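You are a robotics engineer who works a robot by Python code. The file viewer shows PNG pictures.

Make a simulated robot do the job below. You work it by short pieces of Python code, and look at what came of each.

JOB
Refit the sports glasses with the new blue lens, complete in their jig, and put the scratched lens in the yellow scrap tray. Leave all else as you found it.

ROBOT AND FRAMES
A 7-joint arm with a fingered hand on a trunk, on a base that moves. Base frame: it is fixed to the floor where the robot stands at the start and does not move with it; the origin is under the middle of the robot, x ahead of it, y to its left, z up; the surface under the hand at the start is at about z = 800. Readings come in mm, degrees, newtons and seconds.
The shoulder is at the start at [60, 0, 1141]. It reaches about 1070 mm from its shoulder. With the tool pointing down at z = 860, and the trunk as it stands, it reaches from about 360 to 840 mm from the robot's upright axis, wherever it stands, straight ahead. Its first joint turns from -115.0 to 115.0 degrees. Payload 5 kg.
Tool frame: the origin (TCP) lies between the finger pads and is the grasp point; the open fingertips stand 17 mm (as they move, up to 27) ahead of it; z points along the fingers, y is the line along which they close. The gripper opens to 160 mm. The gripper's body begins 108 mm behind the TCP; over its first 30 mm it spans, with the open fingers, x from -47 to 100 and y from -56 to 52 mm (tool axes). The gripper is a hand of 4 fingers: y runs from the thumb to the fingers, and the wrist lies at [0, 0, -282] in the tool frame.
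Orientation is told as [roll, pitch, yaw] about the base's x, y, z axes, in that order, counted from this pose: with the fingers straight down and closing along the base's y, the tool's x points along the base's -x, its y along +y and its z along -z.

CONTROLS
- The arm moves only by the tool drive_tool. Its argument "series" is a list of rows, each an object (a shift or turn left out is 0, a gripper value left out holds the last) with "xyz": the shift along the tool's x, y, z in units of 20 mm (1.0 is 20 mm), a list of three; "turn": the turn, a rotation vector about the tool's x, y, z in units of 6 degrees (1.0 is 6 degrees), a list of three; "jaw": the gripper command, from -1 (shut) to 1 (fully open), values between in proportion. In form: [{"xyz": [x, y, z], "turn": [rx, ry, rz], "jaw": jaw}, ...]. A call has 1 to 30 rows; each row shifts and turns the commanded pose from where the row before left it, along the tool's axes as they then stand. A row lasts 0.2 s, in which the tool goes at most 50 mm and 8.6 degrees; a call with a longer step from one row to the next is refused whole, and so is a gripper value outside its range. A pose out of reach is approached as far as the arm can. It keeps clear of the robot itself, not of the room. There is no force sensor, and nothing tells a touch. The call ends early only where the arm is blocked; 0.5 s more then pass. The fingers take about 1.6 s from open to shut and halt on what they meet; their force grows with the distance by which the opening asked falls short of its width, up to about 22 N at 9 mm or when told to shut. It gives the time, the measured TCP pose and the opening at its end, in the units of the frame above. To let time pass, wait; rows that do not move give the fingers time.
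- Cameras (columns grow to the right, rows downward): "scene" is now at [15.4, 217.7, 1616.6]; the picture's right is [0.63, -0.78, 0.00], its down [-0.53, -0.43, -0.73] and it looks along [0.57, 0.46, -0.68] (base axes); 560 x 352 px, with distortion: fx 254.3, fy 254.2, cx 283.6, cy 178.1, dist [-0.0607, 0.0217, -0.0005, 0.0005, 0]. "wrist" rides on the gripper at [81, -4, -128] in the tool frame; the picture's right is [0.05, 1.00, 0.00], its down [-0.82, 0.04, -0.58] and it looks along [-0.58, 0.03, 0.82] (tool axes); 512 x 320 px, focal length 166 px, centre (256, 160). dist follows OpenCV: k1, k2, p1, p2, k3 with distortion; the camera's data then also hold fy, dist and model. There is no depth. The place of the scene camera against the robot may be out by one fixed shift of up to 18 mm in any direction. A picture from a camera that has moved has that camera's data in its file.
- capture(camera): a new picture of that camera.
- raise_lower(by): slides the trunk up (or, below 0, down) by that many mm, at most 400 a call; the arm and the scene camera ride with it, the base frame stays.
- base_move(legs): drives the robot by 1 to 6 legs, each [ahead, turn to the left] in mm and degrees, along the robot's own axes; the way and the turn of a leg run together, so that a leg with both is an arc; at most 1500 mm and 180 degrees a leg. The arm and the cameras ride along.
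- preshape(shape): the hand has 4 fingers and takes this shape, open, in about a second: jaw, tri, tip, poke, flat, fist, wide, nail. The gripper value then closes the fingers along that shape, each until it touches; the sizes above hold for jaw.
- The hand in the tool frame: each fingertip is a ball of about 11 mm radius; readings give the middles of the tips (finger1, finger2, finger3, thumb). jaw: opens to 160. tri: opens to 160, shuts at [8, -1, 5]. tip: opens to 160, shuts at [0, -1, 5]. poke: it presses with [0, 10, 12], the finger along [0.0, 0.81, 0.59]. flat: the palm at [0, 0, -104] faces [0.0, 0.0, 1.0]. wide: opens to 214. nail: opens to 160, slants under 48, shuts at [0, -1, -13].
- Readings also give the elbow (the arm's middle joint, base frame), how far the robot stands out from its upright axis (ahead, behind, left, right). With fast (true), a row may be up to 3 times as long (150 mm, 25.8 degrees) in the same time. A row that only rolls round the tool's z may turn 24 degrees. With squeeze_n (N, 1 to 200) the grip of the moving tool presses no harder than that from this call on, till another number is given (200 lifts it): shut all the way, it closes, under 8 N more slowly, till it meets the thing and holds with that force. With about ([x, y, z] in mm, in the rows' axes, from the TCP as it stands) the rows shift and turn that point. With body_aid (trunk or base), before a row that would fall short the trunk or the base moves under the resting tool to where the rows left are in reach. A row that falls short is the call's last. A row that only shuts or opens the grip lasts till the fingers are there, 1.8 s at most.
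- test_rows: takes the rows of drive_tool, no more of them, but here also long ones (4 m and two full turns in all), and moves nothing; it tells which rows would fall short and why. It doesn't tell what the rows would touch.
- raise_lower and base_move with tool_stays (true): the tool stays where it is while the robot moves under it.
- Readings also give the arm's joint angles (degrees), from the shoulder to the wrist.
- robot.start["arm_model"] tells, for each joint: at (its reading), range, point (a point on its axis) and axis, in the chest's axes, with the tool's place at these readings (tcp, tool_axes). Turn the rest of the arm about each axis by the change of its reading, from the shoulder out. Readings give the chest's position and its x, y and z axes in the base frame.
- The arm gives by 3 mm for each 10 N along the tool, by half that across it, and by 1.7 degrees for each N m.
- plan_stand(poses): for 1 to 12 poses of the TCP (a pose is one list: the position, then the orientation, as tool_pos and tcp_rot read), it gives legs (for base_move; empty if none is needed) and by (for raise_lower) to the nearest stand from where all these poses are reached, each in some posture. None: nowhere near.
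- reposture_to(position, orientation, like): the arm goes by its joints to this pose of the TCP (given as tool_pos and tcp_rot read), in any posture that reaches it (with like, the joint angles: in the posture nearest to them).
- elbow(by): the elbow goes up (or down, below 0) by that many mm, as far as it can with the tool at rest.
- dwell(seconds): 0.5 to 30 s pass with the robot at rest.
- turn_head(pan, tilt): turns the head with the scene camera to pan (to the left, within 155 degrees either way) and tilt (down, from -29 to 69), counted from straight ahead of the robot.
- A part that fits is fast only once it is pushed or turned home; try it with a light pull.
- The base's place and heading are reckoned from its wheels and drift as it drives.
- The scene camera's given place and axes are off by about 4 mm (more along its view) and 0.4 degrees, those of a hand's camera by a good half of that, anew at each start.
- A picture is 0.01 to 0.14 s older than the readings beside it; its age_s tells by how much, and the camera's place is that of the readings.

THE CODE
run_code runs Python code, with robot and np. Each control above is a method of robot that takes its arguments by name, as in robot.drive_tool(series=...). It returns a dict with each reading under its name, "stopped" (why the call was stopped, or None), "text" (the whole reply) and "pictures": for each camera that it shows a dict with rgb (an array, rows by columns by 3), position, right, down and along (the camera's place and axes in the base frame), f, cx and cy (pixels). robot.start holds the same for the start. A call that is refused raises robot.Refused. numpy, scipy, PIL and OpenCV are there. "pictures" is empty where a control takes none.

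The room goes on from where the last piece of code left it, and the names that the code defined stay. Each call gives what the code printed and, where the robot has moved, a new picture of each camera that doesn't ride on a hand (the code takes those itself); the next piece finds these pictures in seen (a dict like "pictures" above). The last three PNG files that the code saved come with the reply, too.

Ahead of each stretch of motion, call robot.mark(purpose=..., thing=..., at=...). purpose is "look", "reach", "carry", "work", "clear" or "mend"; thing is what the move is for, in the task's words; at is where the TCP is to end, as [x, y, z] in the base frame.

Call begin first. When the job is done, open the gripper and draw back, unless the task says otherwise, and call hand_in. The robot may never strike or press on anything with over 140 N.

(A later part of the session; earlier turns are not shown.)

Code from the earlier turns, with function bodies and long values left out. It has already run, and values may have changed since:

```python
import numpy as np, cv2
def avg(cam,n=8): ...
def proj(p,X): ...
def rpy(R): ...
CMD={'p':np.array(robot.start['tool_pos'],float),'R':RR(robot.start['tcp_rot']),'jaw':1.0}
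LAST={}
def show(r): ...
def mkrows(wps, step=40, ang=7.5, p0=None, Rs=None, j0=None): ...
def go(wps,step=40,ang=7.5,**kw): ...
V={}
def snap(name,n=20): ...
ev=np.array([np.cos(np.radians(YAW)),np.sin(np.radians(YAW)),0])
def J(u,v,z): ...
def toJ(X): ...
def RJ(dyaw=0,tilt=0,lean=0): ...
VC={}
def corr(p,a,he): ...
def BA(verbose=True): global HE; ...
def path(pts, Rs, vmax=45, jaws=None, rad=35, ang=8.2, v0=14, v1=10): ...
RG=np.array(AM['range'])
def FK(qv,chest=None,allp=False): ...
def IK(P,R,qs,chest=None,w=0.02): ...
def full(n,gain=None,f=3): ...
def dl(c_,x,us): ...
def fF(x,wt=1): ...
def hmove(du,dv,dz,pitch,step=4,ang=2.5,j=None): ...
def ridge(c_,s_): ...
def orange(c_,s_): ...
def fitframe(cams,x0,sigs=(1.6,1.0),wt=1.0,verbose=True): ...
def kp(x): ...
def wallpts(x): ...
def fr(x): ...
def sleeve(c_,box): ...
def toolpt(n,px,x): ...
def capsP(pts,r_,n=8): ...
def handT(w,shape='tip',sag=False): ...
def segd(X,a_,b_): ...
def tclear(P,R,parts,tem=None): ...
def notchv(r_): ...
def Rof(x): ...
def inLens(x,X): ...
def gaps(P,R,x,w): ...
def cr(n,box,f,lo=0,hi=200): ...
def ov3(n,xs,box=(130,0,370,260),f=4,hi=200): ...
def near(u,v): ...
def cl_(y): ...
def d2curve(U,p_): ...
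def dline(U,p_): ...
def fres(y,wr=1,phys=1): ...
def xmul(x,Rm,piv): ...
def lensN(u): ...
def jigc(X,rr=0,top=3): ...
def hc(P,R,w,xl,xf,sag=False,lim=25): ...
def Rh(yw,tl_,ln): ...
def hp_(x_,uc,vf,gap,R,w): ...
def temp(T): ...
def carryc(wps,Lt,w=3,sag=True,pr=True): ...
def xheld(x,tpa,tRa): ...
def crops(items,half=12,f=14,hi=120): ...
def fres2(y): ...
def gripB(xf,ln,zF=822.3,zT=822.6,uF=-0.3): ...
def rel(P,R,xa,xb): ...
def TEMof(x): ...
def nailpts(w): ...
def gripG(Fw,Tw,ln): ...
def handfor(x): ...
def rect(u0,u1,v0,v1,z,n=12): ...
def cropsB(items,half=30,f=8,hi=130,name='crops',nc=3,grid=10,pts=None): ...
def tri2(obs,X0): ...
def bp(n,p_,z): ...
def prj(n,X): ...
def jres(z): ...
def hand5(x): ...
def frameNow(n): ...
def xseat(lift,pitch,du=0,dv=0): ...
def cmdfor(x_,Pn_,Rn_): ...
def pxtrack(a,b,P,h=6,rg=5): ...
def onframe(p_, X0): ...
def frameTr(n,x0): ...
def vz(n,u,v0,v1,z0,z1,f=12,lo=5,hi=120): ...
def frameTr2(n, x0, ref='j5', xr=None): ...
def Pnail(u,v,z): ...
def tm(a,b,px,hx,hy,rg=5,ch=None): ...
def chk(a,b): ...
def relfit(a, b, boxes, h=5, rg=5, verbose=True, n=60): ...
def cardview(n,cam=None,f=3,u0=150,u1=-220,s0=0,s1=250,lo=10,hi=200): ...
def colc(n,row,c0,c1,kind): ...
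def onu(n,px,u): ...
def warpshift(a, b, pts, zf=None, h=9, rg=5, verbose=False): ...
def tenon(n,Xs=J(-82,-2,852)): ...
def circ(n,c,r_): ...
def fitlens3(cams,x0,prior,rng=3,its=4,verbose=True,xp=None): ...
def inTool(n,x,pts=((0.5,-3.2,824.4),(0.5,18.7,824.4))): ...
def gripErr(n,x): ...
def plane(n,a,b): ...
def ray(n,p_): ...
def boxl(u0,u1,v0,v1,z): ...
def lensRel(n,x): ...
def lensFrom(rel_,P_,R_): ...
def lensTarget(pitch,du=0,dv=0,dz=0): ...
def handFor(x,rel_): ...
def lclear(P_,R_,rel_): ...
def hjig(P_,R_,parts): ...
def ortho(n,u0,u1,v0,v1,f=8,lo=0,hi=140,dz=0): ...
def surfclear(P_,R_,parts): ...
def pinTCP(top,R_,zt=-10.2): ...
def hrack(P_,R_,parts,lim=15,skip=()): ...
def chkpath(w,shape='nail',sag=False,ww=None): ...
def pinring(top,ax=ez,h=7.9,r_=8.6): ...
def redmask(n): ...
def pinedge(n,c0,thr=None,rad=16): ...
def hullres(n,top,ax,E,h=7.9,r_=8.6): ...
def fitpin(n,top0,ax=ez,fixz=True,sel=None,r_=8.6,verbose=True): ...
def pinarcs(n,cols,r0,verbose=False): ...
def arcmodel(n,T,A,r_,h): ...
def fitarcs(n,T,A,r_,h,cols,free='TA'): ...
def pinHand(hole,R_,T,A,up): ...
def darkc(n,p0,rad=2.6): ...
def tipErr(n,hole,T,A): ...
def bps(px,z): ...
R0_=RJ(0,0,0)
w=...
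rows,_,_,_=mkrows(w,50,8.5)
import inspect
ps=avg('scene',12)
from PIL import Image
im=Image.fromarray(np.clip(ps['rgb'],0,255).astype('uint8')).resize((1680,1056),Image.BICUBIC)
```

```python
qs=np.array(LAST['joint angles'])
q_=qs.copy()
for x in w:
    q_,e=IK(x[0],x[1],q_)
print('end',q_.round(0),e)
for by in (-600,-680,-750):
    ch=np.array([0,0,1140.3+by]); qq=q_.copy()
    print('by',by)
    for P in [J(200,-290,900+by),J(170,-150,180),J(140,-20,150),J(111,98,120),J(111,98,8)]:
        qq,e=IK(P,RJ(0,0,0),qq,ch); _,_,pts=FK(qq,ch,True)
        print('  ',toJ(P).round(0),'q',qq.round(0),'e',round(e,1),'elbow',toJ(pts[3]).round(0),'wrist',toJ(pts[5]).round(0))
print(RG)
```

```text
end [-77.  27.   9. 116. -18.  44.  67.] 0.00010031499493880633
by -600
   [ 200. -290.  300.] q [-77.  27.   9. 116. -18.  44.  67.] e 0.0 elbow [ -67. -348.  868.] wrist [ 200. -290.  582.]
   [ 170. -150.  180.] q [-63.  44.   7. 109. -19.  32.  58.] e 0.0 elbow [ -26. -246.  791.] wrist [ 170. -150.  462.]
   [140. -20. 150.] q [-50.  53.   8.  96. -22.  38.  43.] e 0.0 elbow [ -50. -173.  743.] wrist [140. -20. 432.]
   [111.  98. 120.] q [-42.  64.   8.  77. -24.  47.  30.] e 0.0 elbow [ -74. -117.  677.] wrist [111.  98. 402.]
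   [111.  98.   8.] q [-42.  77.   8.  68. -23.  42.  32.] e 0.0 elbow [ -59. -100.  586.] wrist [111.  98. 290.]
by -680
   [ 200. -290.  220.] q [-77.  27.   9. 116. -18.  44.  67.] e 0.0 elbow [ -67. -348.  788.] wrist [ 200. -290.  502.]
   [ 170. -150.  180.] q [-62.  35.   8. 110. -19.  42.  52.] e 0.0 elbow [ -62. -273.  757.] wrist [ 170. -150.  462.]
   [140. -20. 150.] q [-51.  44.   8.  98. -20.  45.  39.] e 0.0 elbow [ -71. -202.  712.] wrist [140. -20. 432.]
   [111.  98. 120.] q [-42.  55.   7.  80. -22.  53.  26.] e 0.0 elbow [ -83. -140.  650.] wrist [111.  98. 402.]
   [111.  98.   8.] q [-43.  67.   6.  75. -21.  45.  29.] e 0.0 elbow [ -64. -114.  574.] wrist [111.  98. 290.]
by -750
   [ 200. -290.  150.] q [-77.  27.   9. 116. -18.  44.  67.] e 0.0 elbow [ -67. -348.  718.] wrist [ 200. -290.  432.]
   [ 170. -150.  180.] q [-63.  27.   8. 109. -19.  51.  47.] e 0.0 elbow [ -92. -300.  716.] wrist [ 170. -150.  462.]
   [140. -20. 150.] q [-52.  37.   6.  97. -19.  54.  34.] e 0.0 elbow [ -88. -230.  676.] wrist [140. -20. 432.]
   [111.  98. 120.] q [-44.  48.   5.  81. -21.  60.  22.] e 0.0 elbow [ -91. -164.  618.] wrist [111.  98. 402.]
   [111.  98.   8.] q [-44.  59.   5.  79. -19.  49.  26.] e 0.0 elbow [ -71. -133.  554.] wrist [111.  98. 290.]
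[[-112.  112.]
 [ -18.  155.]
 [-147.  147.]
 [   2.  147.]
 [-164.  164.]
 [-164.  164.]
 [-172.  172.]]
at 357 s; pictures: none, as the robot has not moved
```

```python
robot.mark(purpose='mend',thing='red pin on the floor',at=[float(a) for a in J(200,-290,900)])
r=go(w,ang=8.5)
print(r['elbow'],r['stands out'],r['trunk travel left (down, up)'])
snap('f0',8); full('f0')
```

```text
t 360.2 pos [101.2, 482.0, 899.7] rot [0.1, -0.2, -77.8] w 32.9 stop None | cmd [101.9 478.4 900. ] [  0.   0. -78.]
  tips [[30.6, 122.2, -11.6], [-0.6, 27.1, -10.7], [-29.9, 125.1, -14.6], [0.3, -30.4, -14.0]] q [-76.9, 27.3, 9.9, 115.2, -19.2, 44.5, 67.9] chest [0.0, 0.8, 1140.4]
[100.1, 206.1, 1470.0] [302.0, 302.0, 587.0, 345.0] [-750.0, 240.0]
std 4.380918881661743
f0 cam [  79.6  560.1 1026.6] in tool [  80.5   -4.4 -127.2]
at 360 s; pictures: scene, full.png
```

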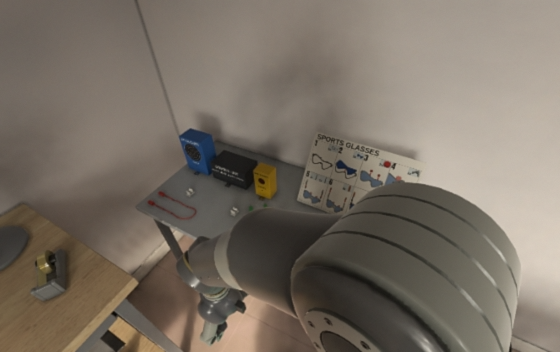

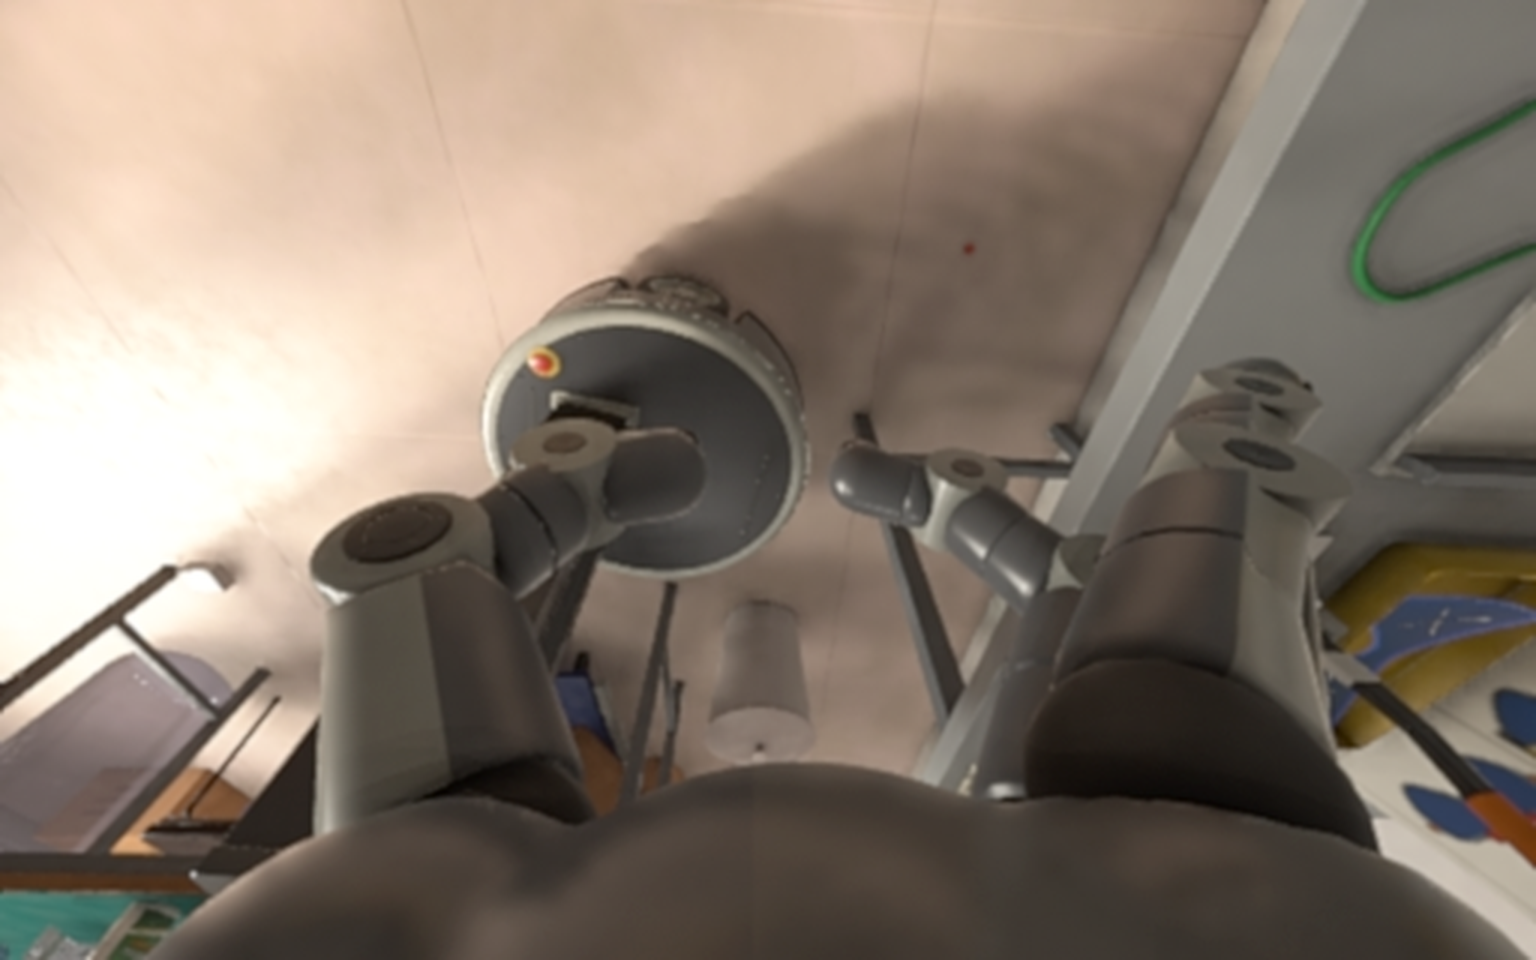

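```python
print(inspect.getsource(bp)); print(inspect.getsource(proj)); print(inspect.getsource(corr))
VC['f0']=corr(V['f0'],np.zeros(6),HE)
for nm,px,z in [('pin',(969/3-.33,248/3-.33),6),('legFR',(862/3,415/3),0),('legBR',(1058/3,430/3),0),('edge1',(1290/3,30/3),760),('edge2',(1100/3,430/3),760)]:
    P=bp(VC['f0'],px,z); print(nm,P.round(0),toJ(P).round(0))
```

```text
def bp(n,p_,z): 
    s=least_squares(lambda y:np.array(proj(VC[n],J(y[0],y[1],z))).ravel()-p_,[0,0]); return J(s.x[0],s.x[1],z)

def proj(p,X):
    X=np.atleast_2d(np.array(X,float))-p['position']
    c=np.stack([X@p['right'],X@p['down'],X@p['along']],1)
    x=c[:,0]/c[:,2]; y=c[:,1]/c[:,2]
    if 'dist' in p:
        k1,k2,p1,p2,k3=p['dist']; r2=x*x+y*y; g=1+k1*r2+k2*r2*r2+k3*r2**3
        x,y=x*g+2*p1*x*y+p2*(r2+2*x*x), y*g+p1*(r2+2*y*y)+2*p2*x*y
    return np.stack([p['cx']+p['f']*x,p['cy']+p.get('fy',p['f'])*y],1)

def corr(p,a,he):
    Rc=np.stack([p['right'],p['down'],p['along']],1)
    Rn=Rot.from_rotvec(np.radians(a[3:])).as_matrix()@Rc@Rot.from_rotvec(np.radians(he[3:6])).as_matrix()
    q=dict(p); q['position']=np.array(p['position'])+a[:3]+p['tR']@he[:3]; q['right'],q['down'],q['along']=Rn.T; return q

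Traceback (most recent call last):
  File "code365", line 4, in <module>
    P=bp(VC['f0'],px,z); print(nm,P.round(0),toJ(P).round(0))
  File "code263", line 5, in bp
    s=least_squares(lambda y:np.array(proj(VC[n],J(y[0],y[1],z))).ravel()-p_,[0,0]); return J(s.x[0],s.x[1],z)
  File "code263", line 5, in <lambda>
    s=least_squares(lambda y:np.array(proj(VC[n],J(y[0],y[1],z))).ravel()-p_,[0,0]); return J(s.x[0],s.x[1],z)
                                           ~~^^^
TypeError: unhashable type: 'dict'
at 360 s; pictures: none, as the robot has not moved
```

```python
def bpl(c,px,z):
    d=c['along']+c['right']*(px[0]-c['cx'])/c['f']+c['down']*(px[1]-c['cy'])/c['f']
    return c['position']+d*(z-c['position'][2])/d[2]
for nm,px,z in [('pin',(969/3-.33,248/3-.33),6),('legFR',(862/3,415/3),0),('legBR',(1058/3,430/3),0),('edge1',(1290/3,30/3),760),('edge2',(1100/3,430/3),760)]:
    P=bpl(VC['f0'],px,z); print(nm,P.round(0),toJ(P).round(0))
```

```text
pin [496. 476.   6.] [116.  95.   6.]
legFR [436.  86.   0.] [-253.  -45.    0.]
legBR [899. 170.   0.] [-267.  426.    0.]
edge1 [274. 644. 760.] [326. -87. 760.]
edge2 [318. 465. 760.] [142. -82. 760.]
at 360 s; pictures: none, as the robot has not moved
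```

```python
robot.mark(purpose='mend',thing='red pin on the floor',at=[float(a) for a in J(200,-290,155)])
r=robot.raise_lower(by=-400); CMD['p']=CMD['p']-np.array([0,0,400.]); show(r)
if r['stopped'] is None:
    r=robot.raise_lower(by=-345); CMD['p']=CMD['p']-np.array([0,0,345.]); show(r)
print(r['text'])
snap('f1',8); full('f1')
```

```text
t 365.4 pos [101.3, 480.5, 500.5] rot [0.1, -0.1, -77.8] w 32.9 stop None | cmd [101.9 478.4 500. ] [  0.   0. -78.]
  tips [[30.6, 122.2, -11.6], [-0.6, 27.1, -10.7], [-29.9, 125.1, -14.6], [0.3, -30.4, -14.0]] q [-77.5, 27.4, 9.0, 115.4, -18.3, 43.8, 67.4] chest [-0.6, 0.4, 744.6]
t 370.2 pos [100.2, 479.0, 155.6] rot [0.1, -0.1, -77.8] w 32.9 stop None | cmd [101.9 478.4 155. ] [  0.   0. -78.]
  tips [[30.6, 122.2, -11.6], [-0.6, 27.1, -10.7], [-29.9, 125.1, -14.6], [0.3, -30.4, -14.0]] q [-77.6, 27.1, 9.0, 115.5, -18.3, 44.0, 67.4] chest [0.3, -0.4, 397.6]
t: 370.2
tool_pos: [100.2, 479.0, 155.6]
tcp_rot: [0.1, -0.1, -77.8]
width: 32.9
shape: nail
fingertips: [[30.6, 122.2, -11.6], [-0.6, 27.1, -10.7], [-29.9, 125.1, -14.6], [0.3, -30.4, -14.0]]
joint angles: [-77.6, 27.1, 9.0, 115.5, -18.3, 44.0, 67.4]
elbow: [99.1, 207.3, 722.3]
trunk travel left (down, up): [-5.0, 985.0]
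robot x, y, heading: [-2.6, -1.5, 0.0]
stands out: [302.0, 302.0, 585.0, 345.0]
chest position: [0.3, -0.4, 397.6]
chest axes: [[1.0, 0.0, 0.0], [0.0, 1.0, -0.0003], [0.0, 0.0003, 1.0]]
head pan, tilt: [39.0, 43.0]
std 4.116420792725696
f1 cam [ 78.8 558.4 282.9] in tool [  81.9   -3.9 -127.5]
at 370 s; pictures: scene, full.png
```

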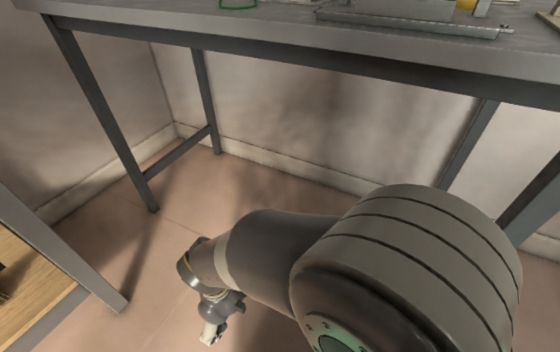

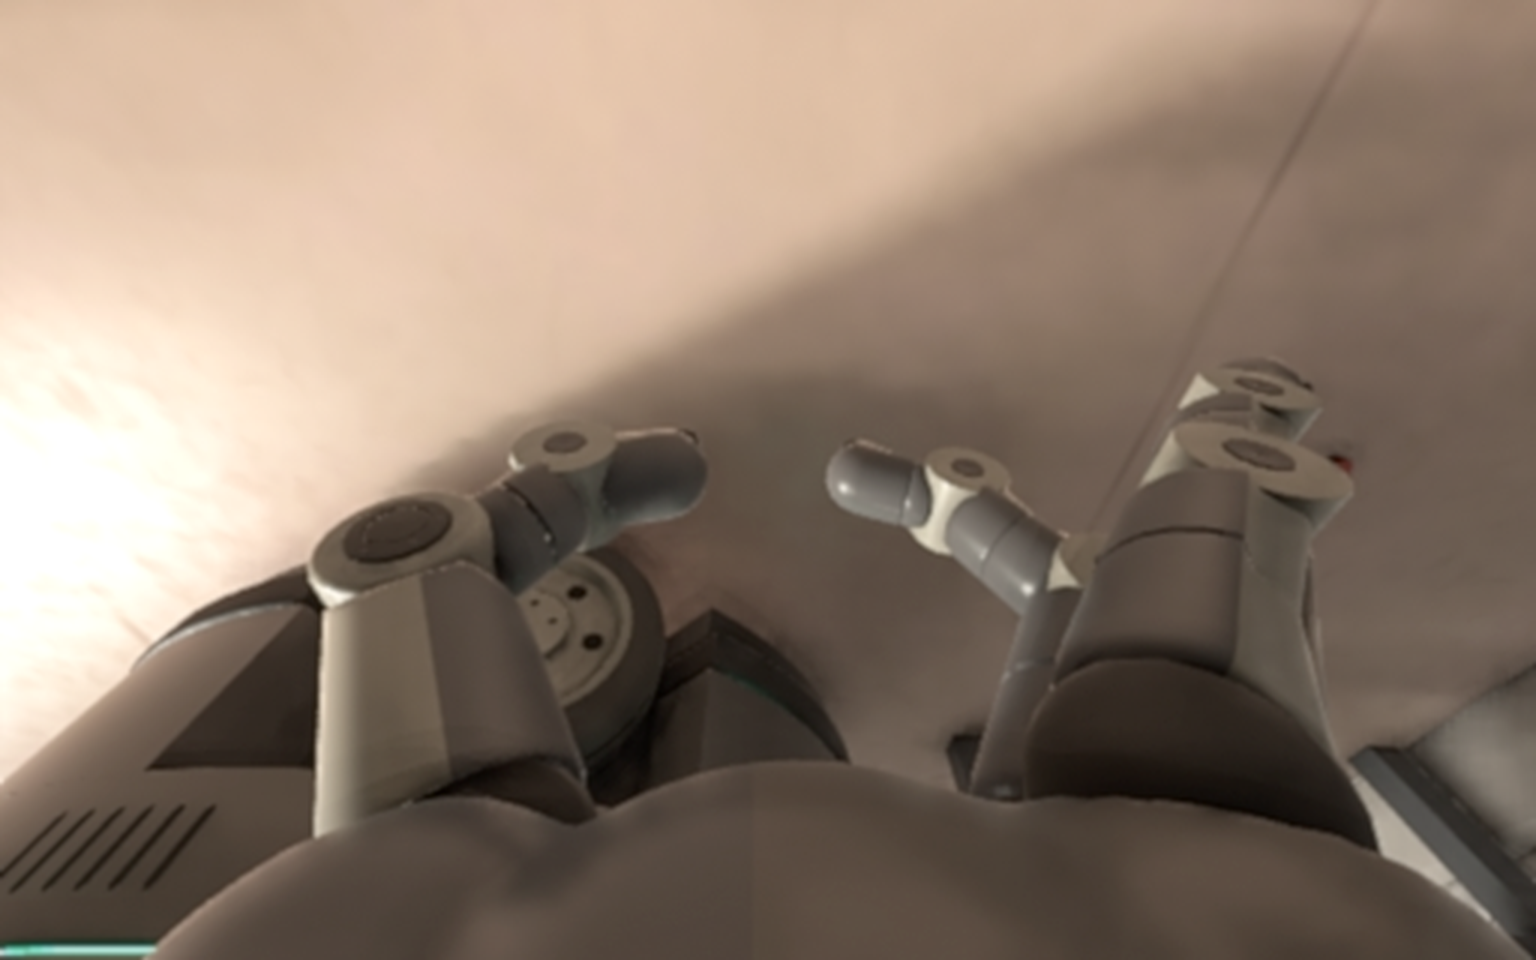

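```python
s2=avg('scene',8)
import cv2
def rayS(s,px):
    K=np.array([[s['f'],0,s['cx']],[0,s.get('fy',s['f']),s['cy']],[0,0,1]]); x=cv2.undistortPoints(np.array([[px]],float),K,np.array(s['dist'],float))[0,0]
    return s['along']+x[0]*s['right']+x[1]*s['down']
g=s2['rgb'].astype(float).mean(2)
for x in (150,300,400,450): print(x,g[20:110:2,x].round(0))
for px in [(150,40),(300,65),(400,83),(450,92)]:
    d=rayS(s2,px)
    for vv in (-65,-30):
        t=(vv-toJ(s2['position'])[1])/(d@ev); print(px,vv,toJ(s2['position']+t*d).round(0))
Image.fromarray(s2['rgb']).resize((1680,1056),Image.BICUBIC).save('/tmp/s.png')
print(toJ(bpl(corr(V['f1'],np.zeros(6),HE),(1343/3,463/3),8)))
```

```text
std 0.7123664979197473
150 [135. 135. 135. 105.  53.  54.  56.  57.  59.  62.  62.  84.  89.  78.  73.  73.  78.  82.  85.  85.  85.  85.  85.  85.  86.  87.  89.  90.  92.  92.  92.  93.  94.  94.  94.  95.  96.  97.  98.
  99. 100. 101. 101. 100. 100.]
300 [ 94.  91. 101. 102. 102. 103. 104. 105. 105. 106. 106. 106. 102.  43.  41.  40.  42.  44.  46.  49.  52.  54.  60. 113. 111. 110. 109. 107. 105. 103. 101.  99.  98.  97.  98.  97.  97.  96.  94.
  92.  90.  88.  88.  89.  91.]
400 [ 83.  77.  70.  64.  49.  58.  64.  72.  93.  93.  92.  91.  91.  90.  89.  91.  90.  90.  91.  93.  56.  22.  26.  25.  28.  31.  35.  38.  41.  43.  45.  60. 119. 118. 118. 118. 119. 119. 121.
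 120. 121. 120. 119. 118. 118.]
450 [ 88.  71. 130.  93.  90.  86.  81.  52.  59.  70.  82. 104.  99.  97.  95.  94.  93.  92.  93.  93.  92.  93.  93.  94.  47.  24.  27.  28.  31.  35.  40.  44.  45.  47.  49.  49. 104. 154. 151.
 150. 151. 151. 151. 152. 155.]
(150, 40) -65 [444. -65. 740.]
(150, 40) -30 [491. -30. 727.]
(300, 65) -65 [120. -65. 738.]
(300, 65) -30 [135. -30. 726.]
(400, 83) -65 [-26. -65. 739.]
(400, 83) -30 [-25. -30. 726.]
(450, 92) -65 [-87. -65. 740.]
(450, 92) -30 [-91. -30. 727.]
[122.2189045   96.30093448   8.        ]
at 370 s; pictures: s.png
```

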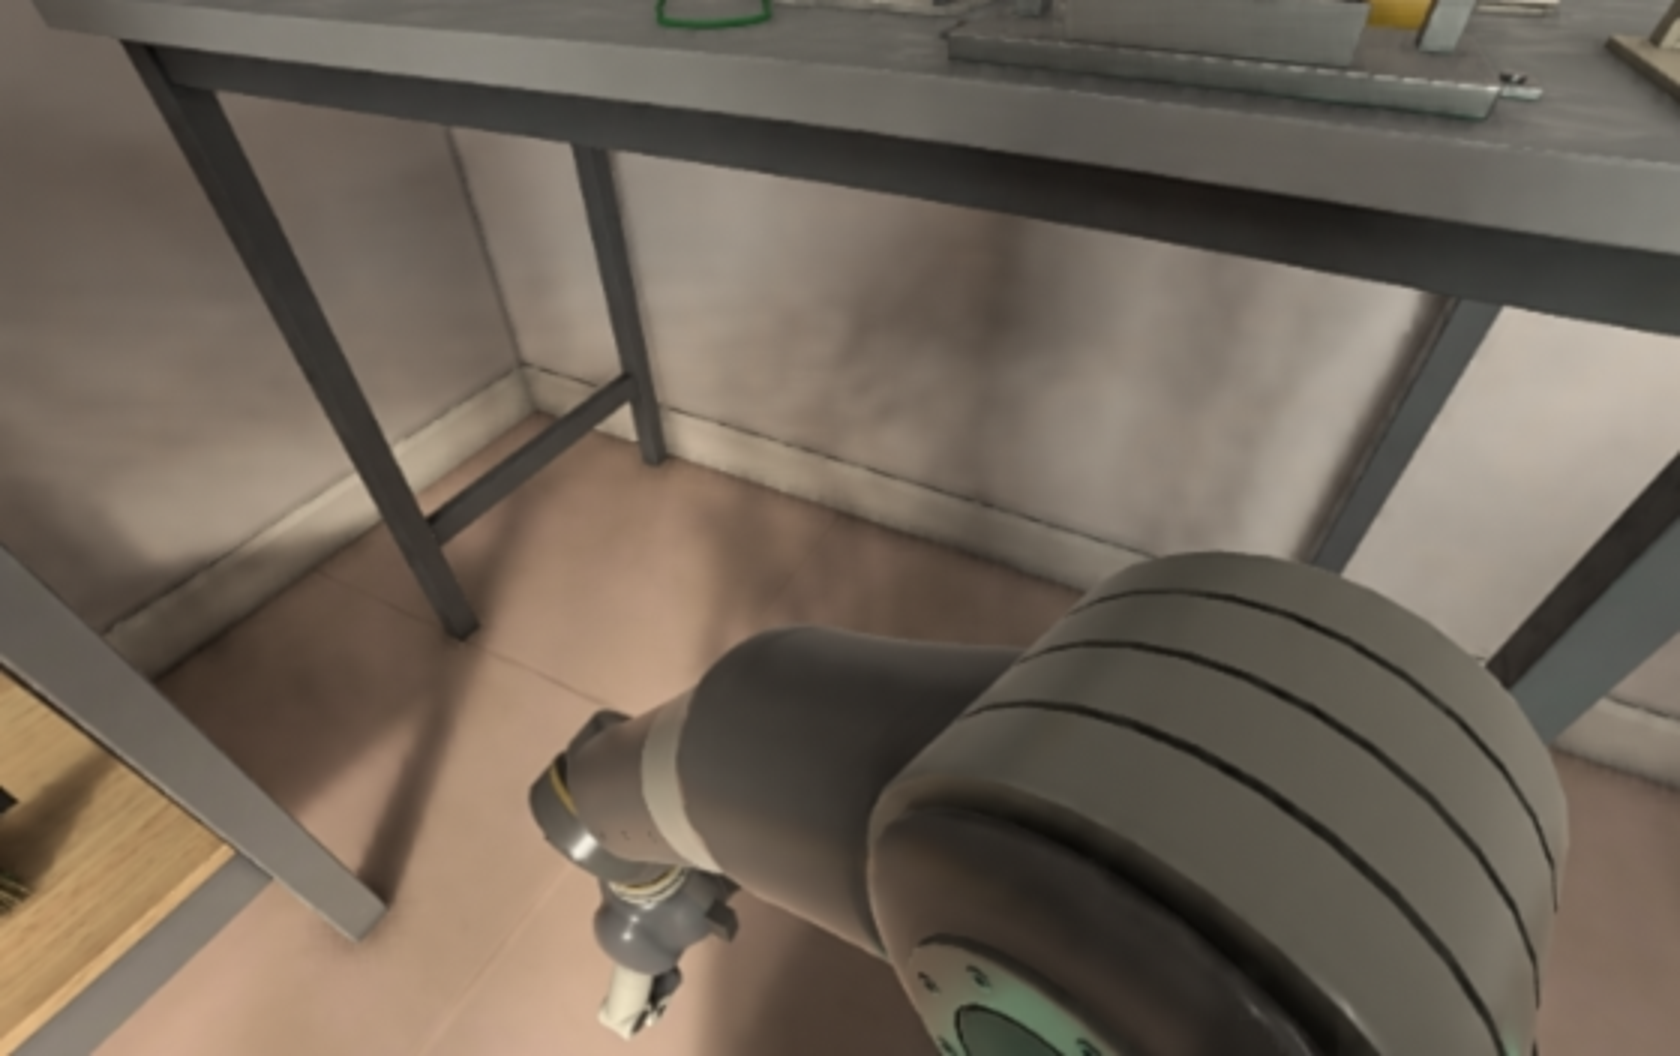

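```python
PF=J(116,95,6)
w=path([J(150,-60,115),J(116,95,52)],[(1,RJ(0,0,0))],vmax=48,rad=80)
rows,_,_,_=mkrows(w,ang=8.5); print(len(rows)); print(robot.test_rows(series=rows)['text'])
qq=np.array(LAST['joint angles'])
for x in w:
    qq,e=IK(x[0],x[1],qq); el=toJ(FK(qq,None,True)[2][3]); print(toJ(x[0]).round(0),el.round(0),round(min(np.hypot(el[1]+65,el[2]-735),np.hypot(el[1]+96,el[2]-770))))
```

```text
11
every row is in reach
fingertips at the last pose, as now bent (base frame): [[608.0, 533.0, 66.0], [521.0, 484.0, 64.0], [623.0, 475.0, 69.0], [465.0, 472.0, 67.0]]
[ 197. -277.  153.] [ -65. -342.  723.] 250
[ 192. -254.  149.] [ -66. -331.  720.] 240
[ 184. -215.  142.] [ -66. -312.  714.] 224
[ 174. -168.  134.] [ -67. -289.  705.] 204
[ 164. -122.  126.] [ -69. -265.  693.] 186
[154. -76. 115.] [ -70. -240.  679.] 170
[144. -31. 102.] [ -71. -214.  660.] 161
[134.  13.  85.] [ -73. -188.  638.] 157
[125.  55.  68.] [ -75. -164.  612.] 158
[119.  80.  58.] [ -77. -150.  595.] 164
[116.  95.  52.] [ -78. -142.  584.] 169
at 370 s; pictures: scene
```

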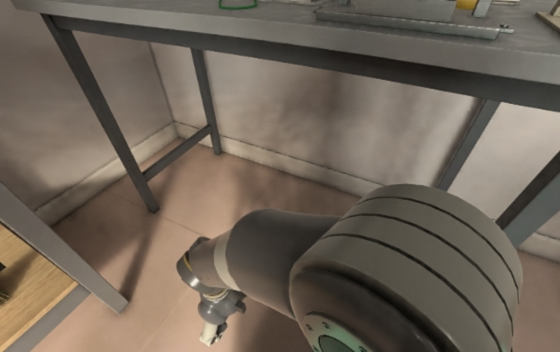

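```python
robot.mark(purpose='mend',thing='red pin on the floor',at=[float(a) for a in J(116,95,52)])
r=go(w,ang=8.5); print(r['elbow'])
snap('f2',30); full('f2'); cr('f2',(216,95,296,165),14,0,170).save('/tmp/c.png')
```

```text
t 372.8 pos [494.5, 475.8, 54.8] rot [-0.1, -0.1, -77.8] w 32.9 stop None | cmd [495.9 476.3  52. ] [  0.   0. -78.]
  tips [[30.6, 122.2, -11.6], [-0.6, 27.1, -10.7], [-29.9, 125.1, -14.6], [0.3, -30.4, -14.0]] q [-43.9, 55.1, 5.7, 80.1, -20.6, 52.7, 25.8] chest [0.3, -0.4, 397.6]
[299.3, 234.2, 587.2]
std 3.0472087575815587
f2 cam [474.  556.  181.4] in tool [  82.5   -3.3 -126.7]
at 373 s; pictures: scene, full.png, c.png
```

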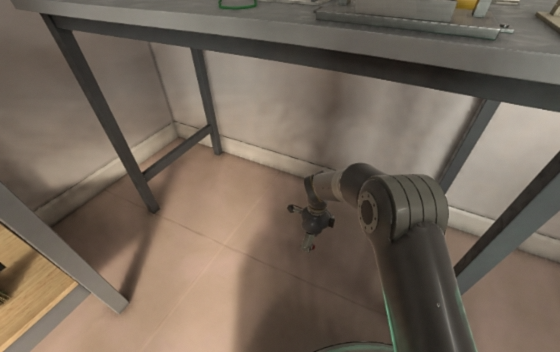

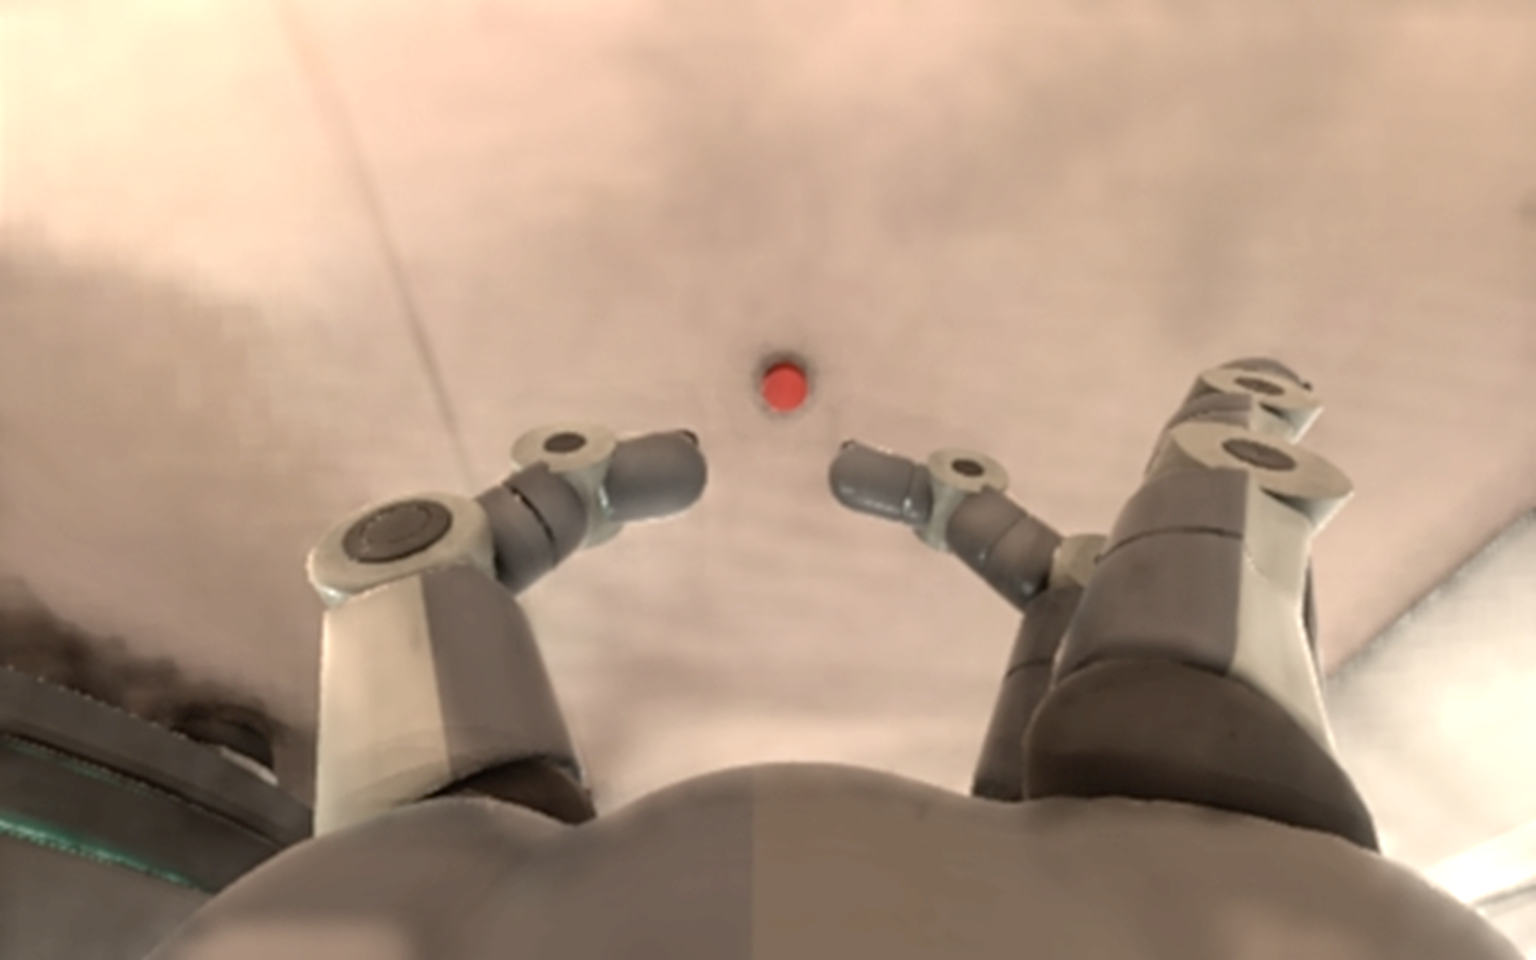

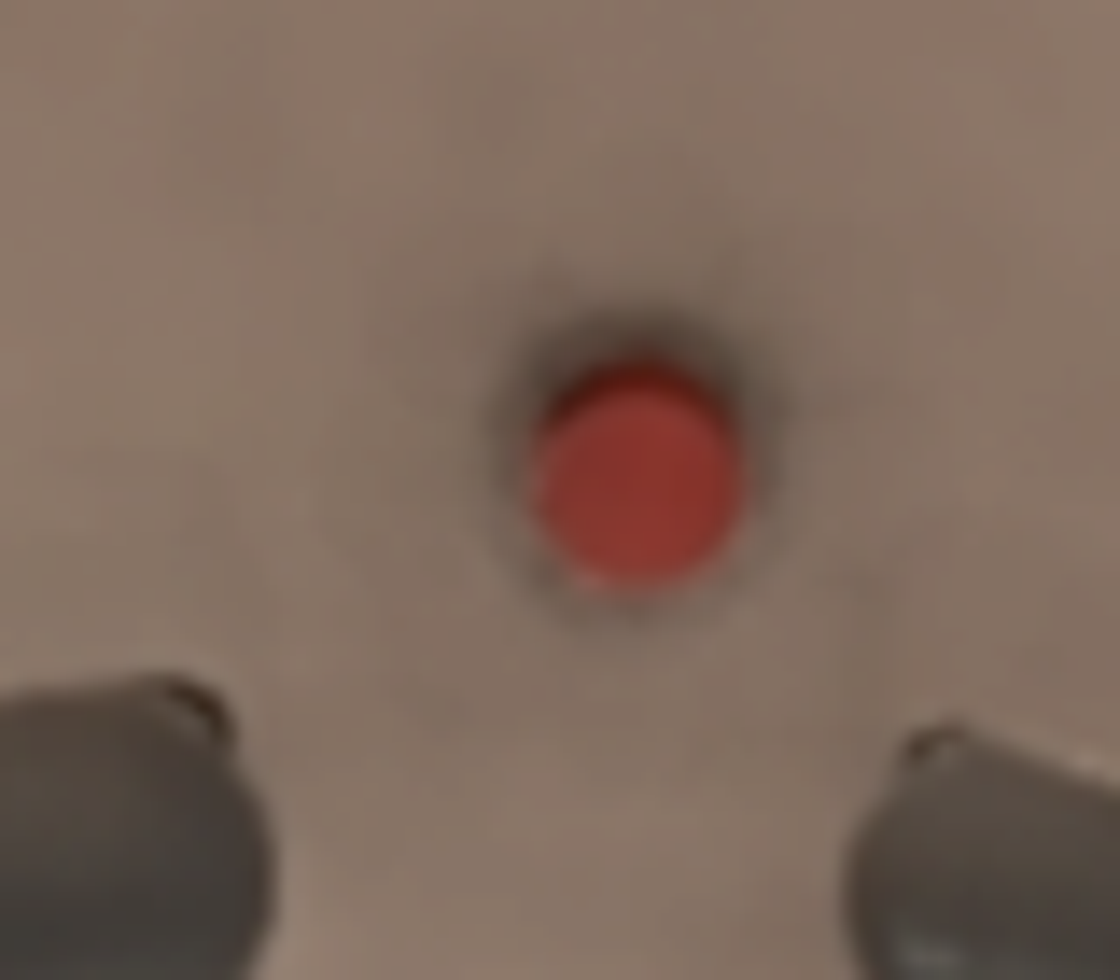

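```python
snap('f2',60)
im=V['f2']['rgb'].astype(float)
np.set_printoptions(linewidth=250)
print(im[117:141,251:273,0].astype(int))
def enh(n,box,f,lo,hi,ch=0):
    x0,y0,x1,y1=box; a=np.clip((V[n]['rgb'][y0:y1,x0:x1,ch].astype(float)-lo)/(hi-lo),0,1)*255
    return Image.fromarray(a.astype('uint8')).resize(((x1-x0)*f,(y1-y0)*f),Image.BICUBIC).convert('RGB')
A=Image.new('RGB',(1500,750))
A.paste(enh('f2',(247,114,277,144),25,60,100),(0,0)); A.paste(enh('f2',(247,114,277,144),25,5,50,1),(750,0)); A.save('/tmp/c.png')
print(list(V.keys()))
```

```text
std 2.6495834256519486
f2 cam [474.  556.  181.4] in tool [  82.5   -3.3 -126.7]
[[68 67 64 63 62 59 56 54 52 53 52 52 52 53 57 60 63 65 67 68 70 71]
 [67 65 61 58 55 52 49 47 46 46 45 45 45 46 49 53 57 61 63 65 68 69]
 [66 63 57 52 49 47 46 45 44 42 40 40 42 43 46 47 51 56 59 62 66 68]
 [65 60 54 48 45 45 44 43 42 40 40 39 41 43 45 46 47 51 56 59 63 67]
 [64 58 51 45 42 42 39 36 38 39 40 41 41 42 43 44 43 46 54 58 61 66]
 [62 56 50 43 39 36 34 36 43 47 50 50 49 46 43 42 41 43 51 55 59 63]
 [58 53 50 45 38 34 39 48 57 63 67 67 63 57 50 44 41 44 50 53 56 61]
 [56 53 51 47 39 42 54 64 70 74 76 77 75 71 64 53 45 46 51 53 55 60]
 [55 53 52 49 49 58 67 72 74 76 77 79 79 78 74 65 53 49 52 54 56 63]
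 [57 55 56 56 63 68 71 73 75 76 77 79 79 79 77 73 63 55 56 55 58 65]
 [59 56 58 62 69 71 72 73 74 76 78 79 79 78 77 75 68 61 59 56 59 66]
 [58 56 61 67 69 71 72 73 74 76 77 78 78 77 77 76 71 65 61 57 59 66]
 [59 57 63 69 70 71 73 74 75 76 77 78 79 77 76 76 72 66 62 57 59 67]
 [63 60 63 67 69 72 74 75 76 77 78 79 78 77 77 76 71 67 64 60 63 68]
 [65 64 64 65 68 73 75 76 76 78 79 80 79 78 77 75 70 67 67 62 65 69]
 [66 66 67 67 68 72 75 76 77 78 79 80 80 79 77 74 70 69 69 67 66 69]
 [66 65 67 67 68 71 74 76 78 79 80 80 80 79 76 72 70 72 70 67 66 69]
 [68 65 64 63 65 70 73 75 77 78 80 80 79 77 74 72 71 71 69 67 68 71]
 [71 67 63 59 61 67 74 76 76 76 77 77 76 74 73 73 70 67 68 69 72 74]
 [74 70 64 59 59 65 74 78 75 73 73 73 73 72 72 70 67 66 68 71 73 74]
 [74 71 68 64 62 64 67 69 69 68 68 69 70 69 70 69 69 69 71 72 74 74]
 [74 73 71 68 65 64 63 65 64 63 62 64 67 67 68 69 70 73 75 75 75 75]
 [74 73 73 72 69 66 64 65 66 65 63 66 68 68 69 70 72 75 76 75 75 75]
 [74 74 74 73 72 70 68 69 69 69 69 70 71 72 73 75 75 76 76 75 75 75]]
['w0', 'w1', 'w2', 'n1', 'n2', 'n3', 'n4', 'n5', 'n6', 'n7', 'n8', 'n9', 'n10', 'n11', 'n12', 'a1', 'a2', 'a3', 'a4', 'a5', 'a6', 'a7', 'a8', 'a9', 'a10', 'a11', 'a12', 'a13', 'a14', 'b1', 'b2', 'b3', 'b4', 'b5', 'b6', 'b7', 'b8', 'b9', 'b10', 'b11', 'b12', 'b13', 'b14', 'b15', 'b16', 'b17', 'b18', 'b19', 's19', 'c1', 'c2', 'c3', 'c4', 'c5', 'c6', 'c7', 'd1', 'sd1', 'd2', 'e1', 'e2', 'e3', 'e4', 'e5', 'e6', 'e7', 'e8', 'e9', 'e10', 'e11', 'e12', 'e13', 'e14', 'e15', 'e16', 'e17', 'e18', 'e19', 'e20', 'e21', 'e22', 'e23', 'e24', 'e25', 'e26', 'e27', 'e28', 'e29', 'e30', 'e31', 'f0', 'f1', 'f2', 'f3', 'f4', 'f5', 'f6', 'f7', 'f8', 'f9', 'f10', 'f11', 'f12', 'f13', 'f14', 'f15', 'f16', 'f17', 'sf17', 'g1', 'sg1', 'g2', 'g3', 'sg3', 'g4', 'sg4', 'g5', 'sg5',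 'g6', 'sg6', 'g7', 'sg7', 'g8', 'sg8', 'g9', 'sg9', 'g10', 'sg10', 'g11', 'sg11', 'h1', 'sh1', 'h2', 'sh2', 'h3', 'h4', 'sh4', 'h5', 'sh5', 'h6', 'h7', 'h8', 'h9', 'h10', 'h11', 'i1', 'si1', 'i2', 'i3', 'i4', 'i5', 'i6', 'si6', 'i7', 'si7', 'j1', 'sj1', 'j2', 'j3', 'j4', 'sj4', 'j5', 'sj5', 'j6', 'j7', 'j8', 'j8b', 'j9', 'j10', 'j11', 'j12', 'j13', 'j14', 'j15', 'k1', 'sk1', 'k2', 'sk2', 'k3', 'sk3', 'm1', 'm2', 'm3', 'm4', 'm5', 'm6', 'sm1', 'sm2', 'sm3', 'sm6', 'm7', 'm8', 'sm8', 'm9', 'sm9', 'm10', 'sm10', 'm11', 'm12', 'm13', 'm14', 'sm14', 'm15', 'sm15', 'm16', 'sm16', 'sm17', 'p1', 'p2', 'sp2', 'p3', 'p4', 'p5', 'p6', 'p7', 'p8', 'sp8', 'p9', 'p10', 'p11', 'p12', 'p13', 'p14', 'p15', 'p16', 'p17', 'p18', 'q1', 'sq1', 'q2', 'q3', 'q4', 'q5', 'q6', 'q7', 'q8', 'sq8', 'q9', 'sq9', 'q10', 'sq10', 'q11', 'sq11']
at 373 s; pictures: c.png
```

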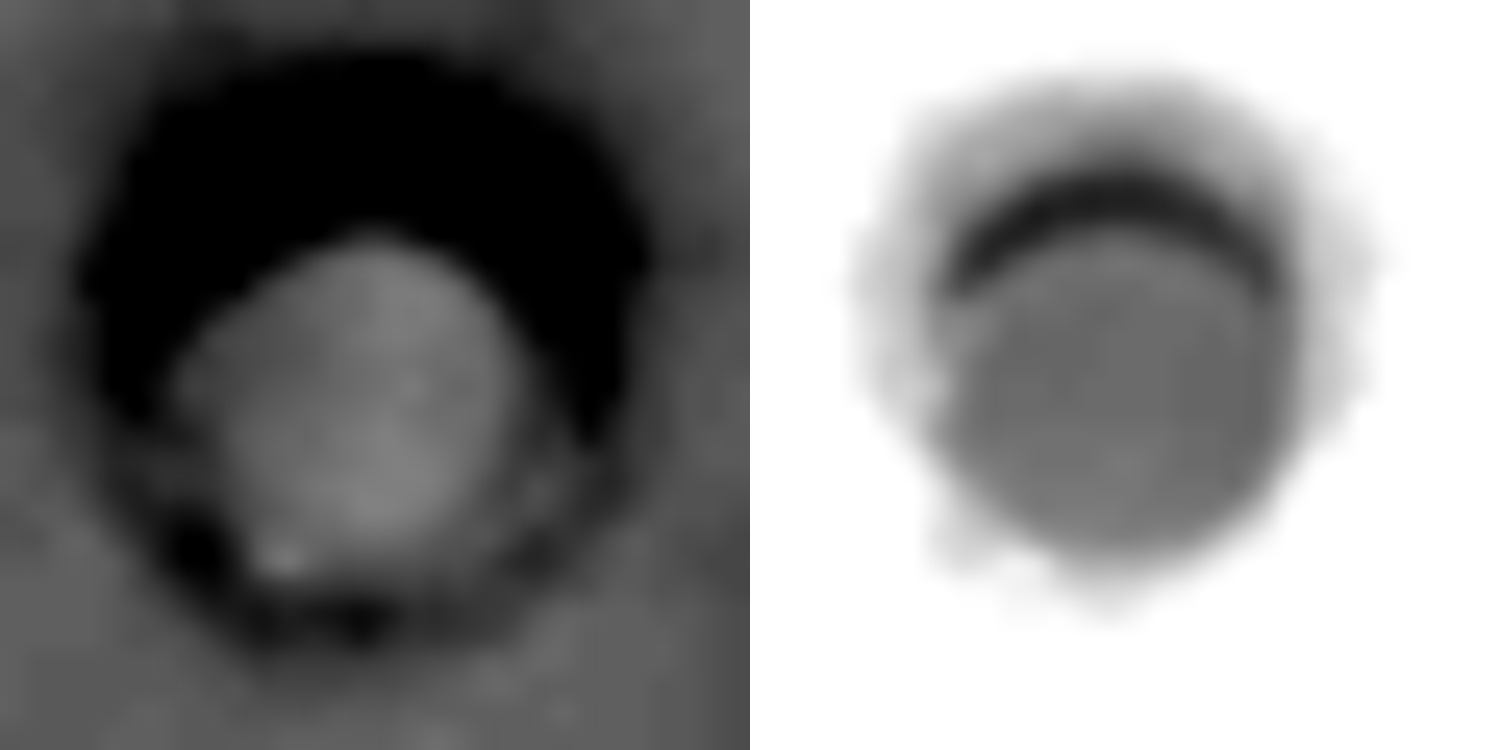

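```python
VC['f2']=corr(V['f2'],np.zeros(6),HE)
for z in (8.5,14.2):
    t0=bp('f2',(261.5,129.8),z); fitpin('f2',t0)
fitpin('f2',bp('f2',(261.5,129.8),10),fixz=False)
for n in ['sq1','sp8','sm17','sq8']: print(n,V[n]['rgb'].shape)
A=Image.new('RGB',(1600,1000))
A.paste(cr('sq1',(300,130,420,230),6,0,220),(0,0)); 
A.paste(cr('sm17',(300,130,420,230),6,0,220),(780,0)); A.save('/tmp/c.png')
```

```text
f2 pin top [117.6 100.4   8.5] r 8.08 in tool [ 0.7  6.6 44.3] err 0.16
f2 pin top [120.2 100.1  14.2] r 7.78 in tool [ 3.3  6.3 38.6] err 0.16
f2 pin top [112.9 101.   -1.8] r 8.6 in tool [-3.9  7.2 54.6] err 0.14
sq1 (352, 560, 3)
sp8 (352, 560, 3)
sm17 (352, 560, 3)
sq8 (352, 560, 3)
at 373 s; pictures: c.png
```

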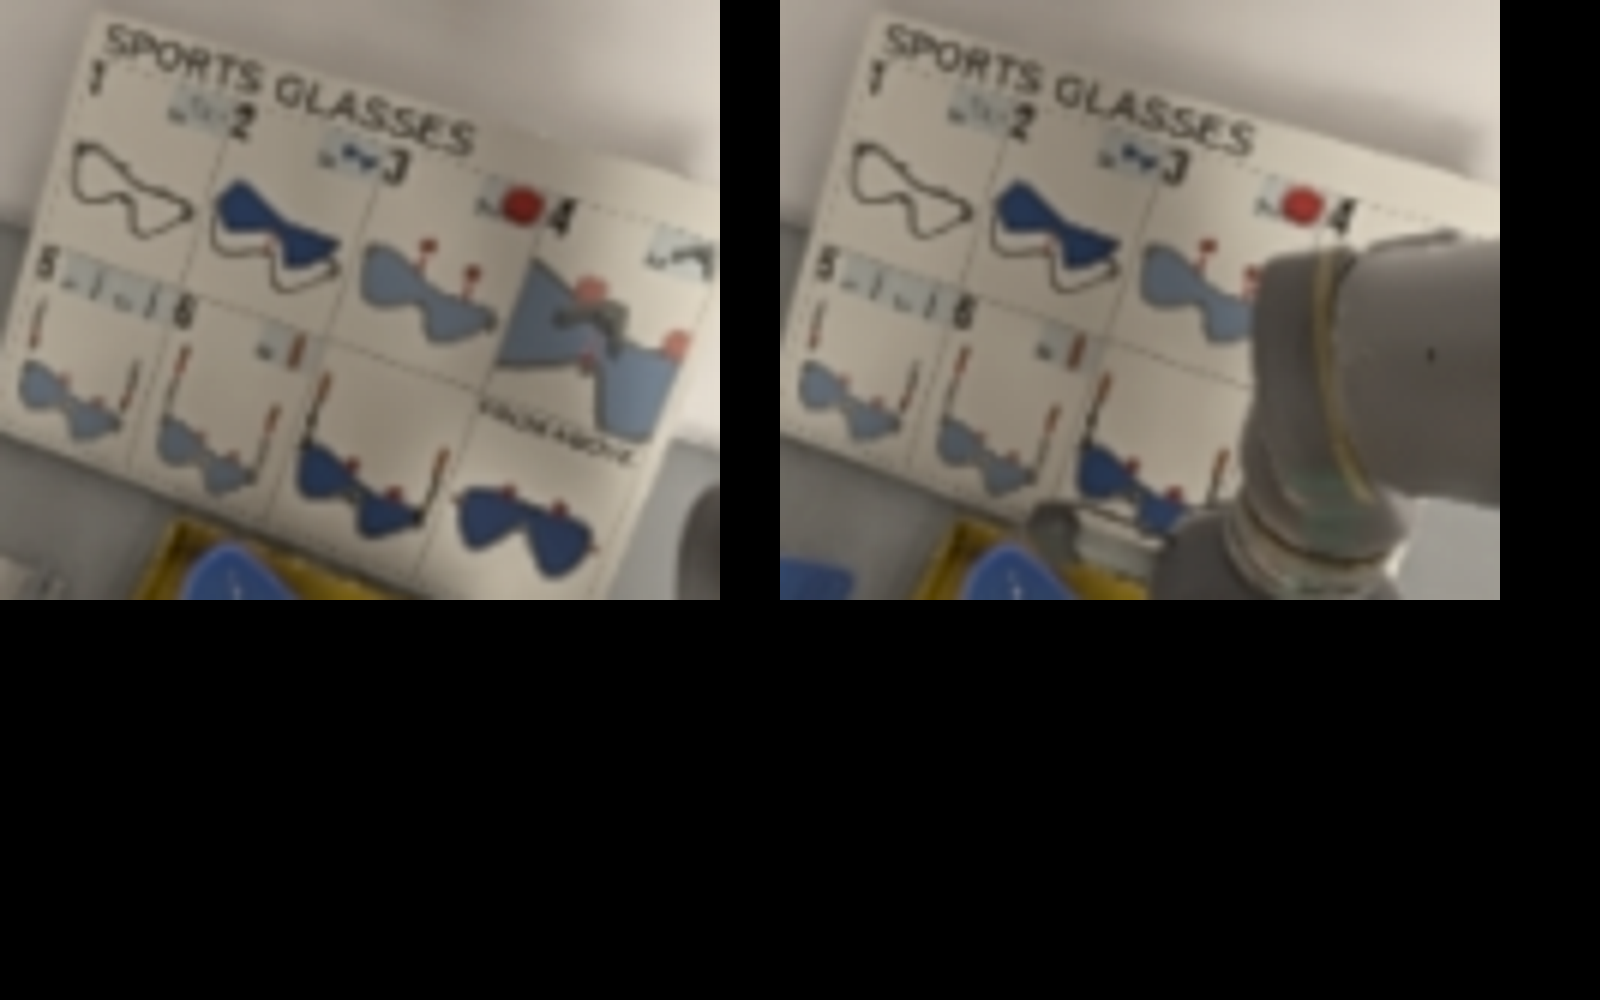

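```python
from PIL import ImageDraw
names=['a%d'%i for i in range(1,15)]+['b%d'%i for i in range(1,20)]+['q%d'%i for i in range(1,8)]
A=Image.new('RGB',(8*200,5*240)); d=ImageDraw.Draw(A)
for i,n in enumerate(names):
    im=V[n]['rgb']; hi=np.percentile(im[110:190,220:290],99)
    A.paste(cr(n,(232,120,282,180),4,0,hi),((i%8)*200,(i//8)*240)); d.text(((i%8)*200+3,(i//8)*240+3),n,fill=(255,255,0))
A.save('/tmp/c.png')
```

```text
at 373 s; pictures: c.png
```

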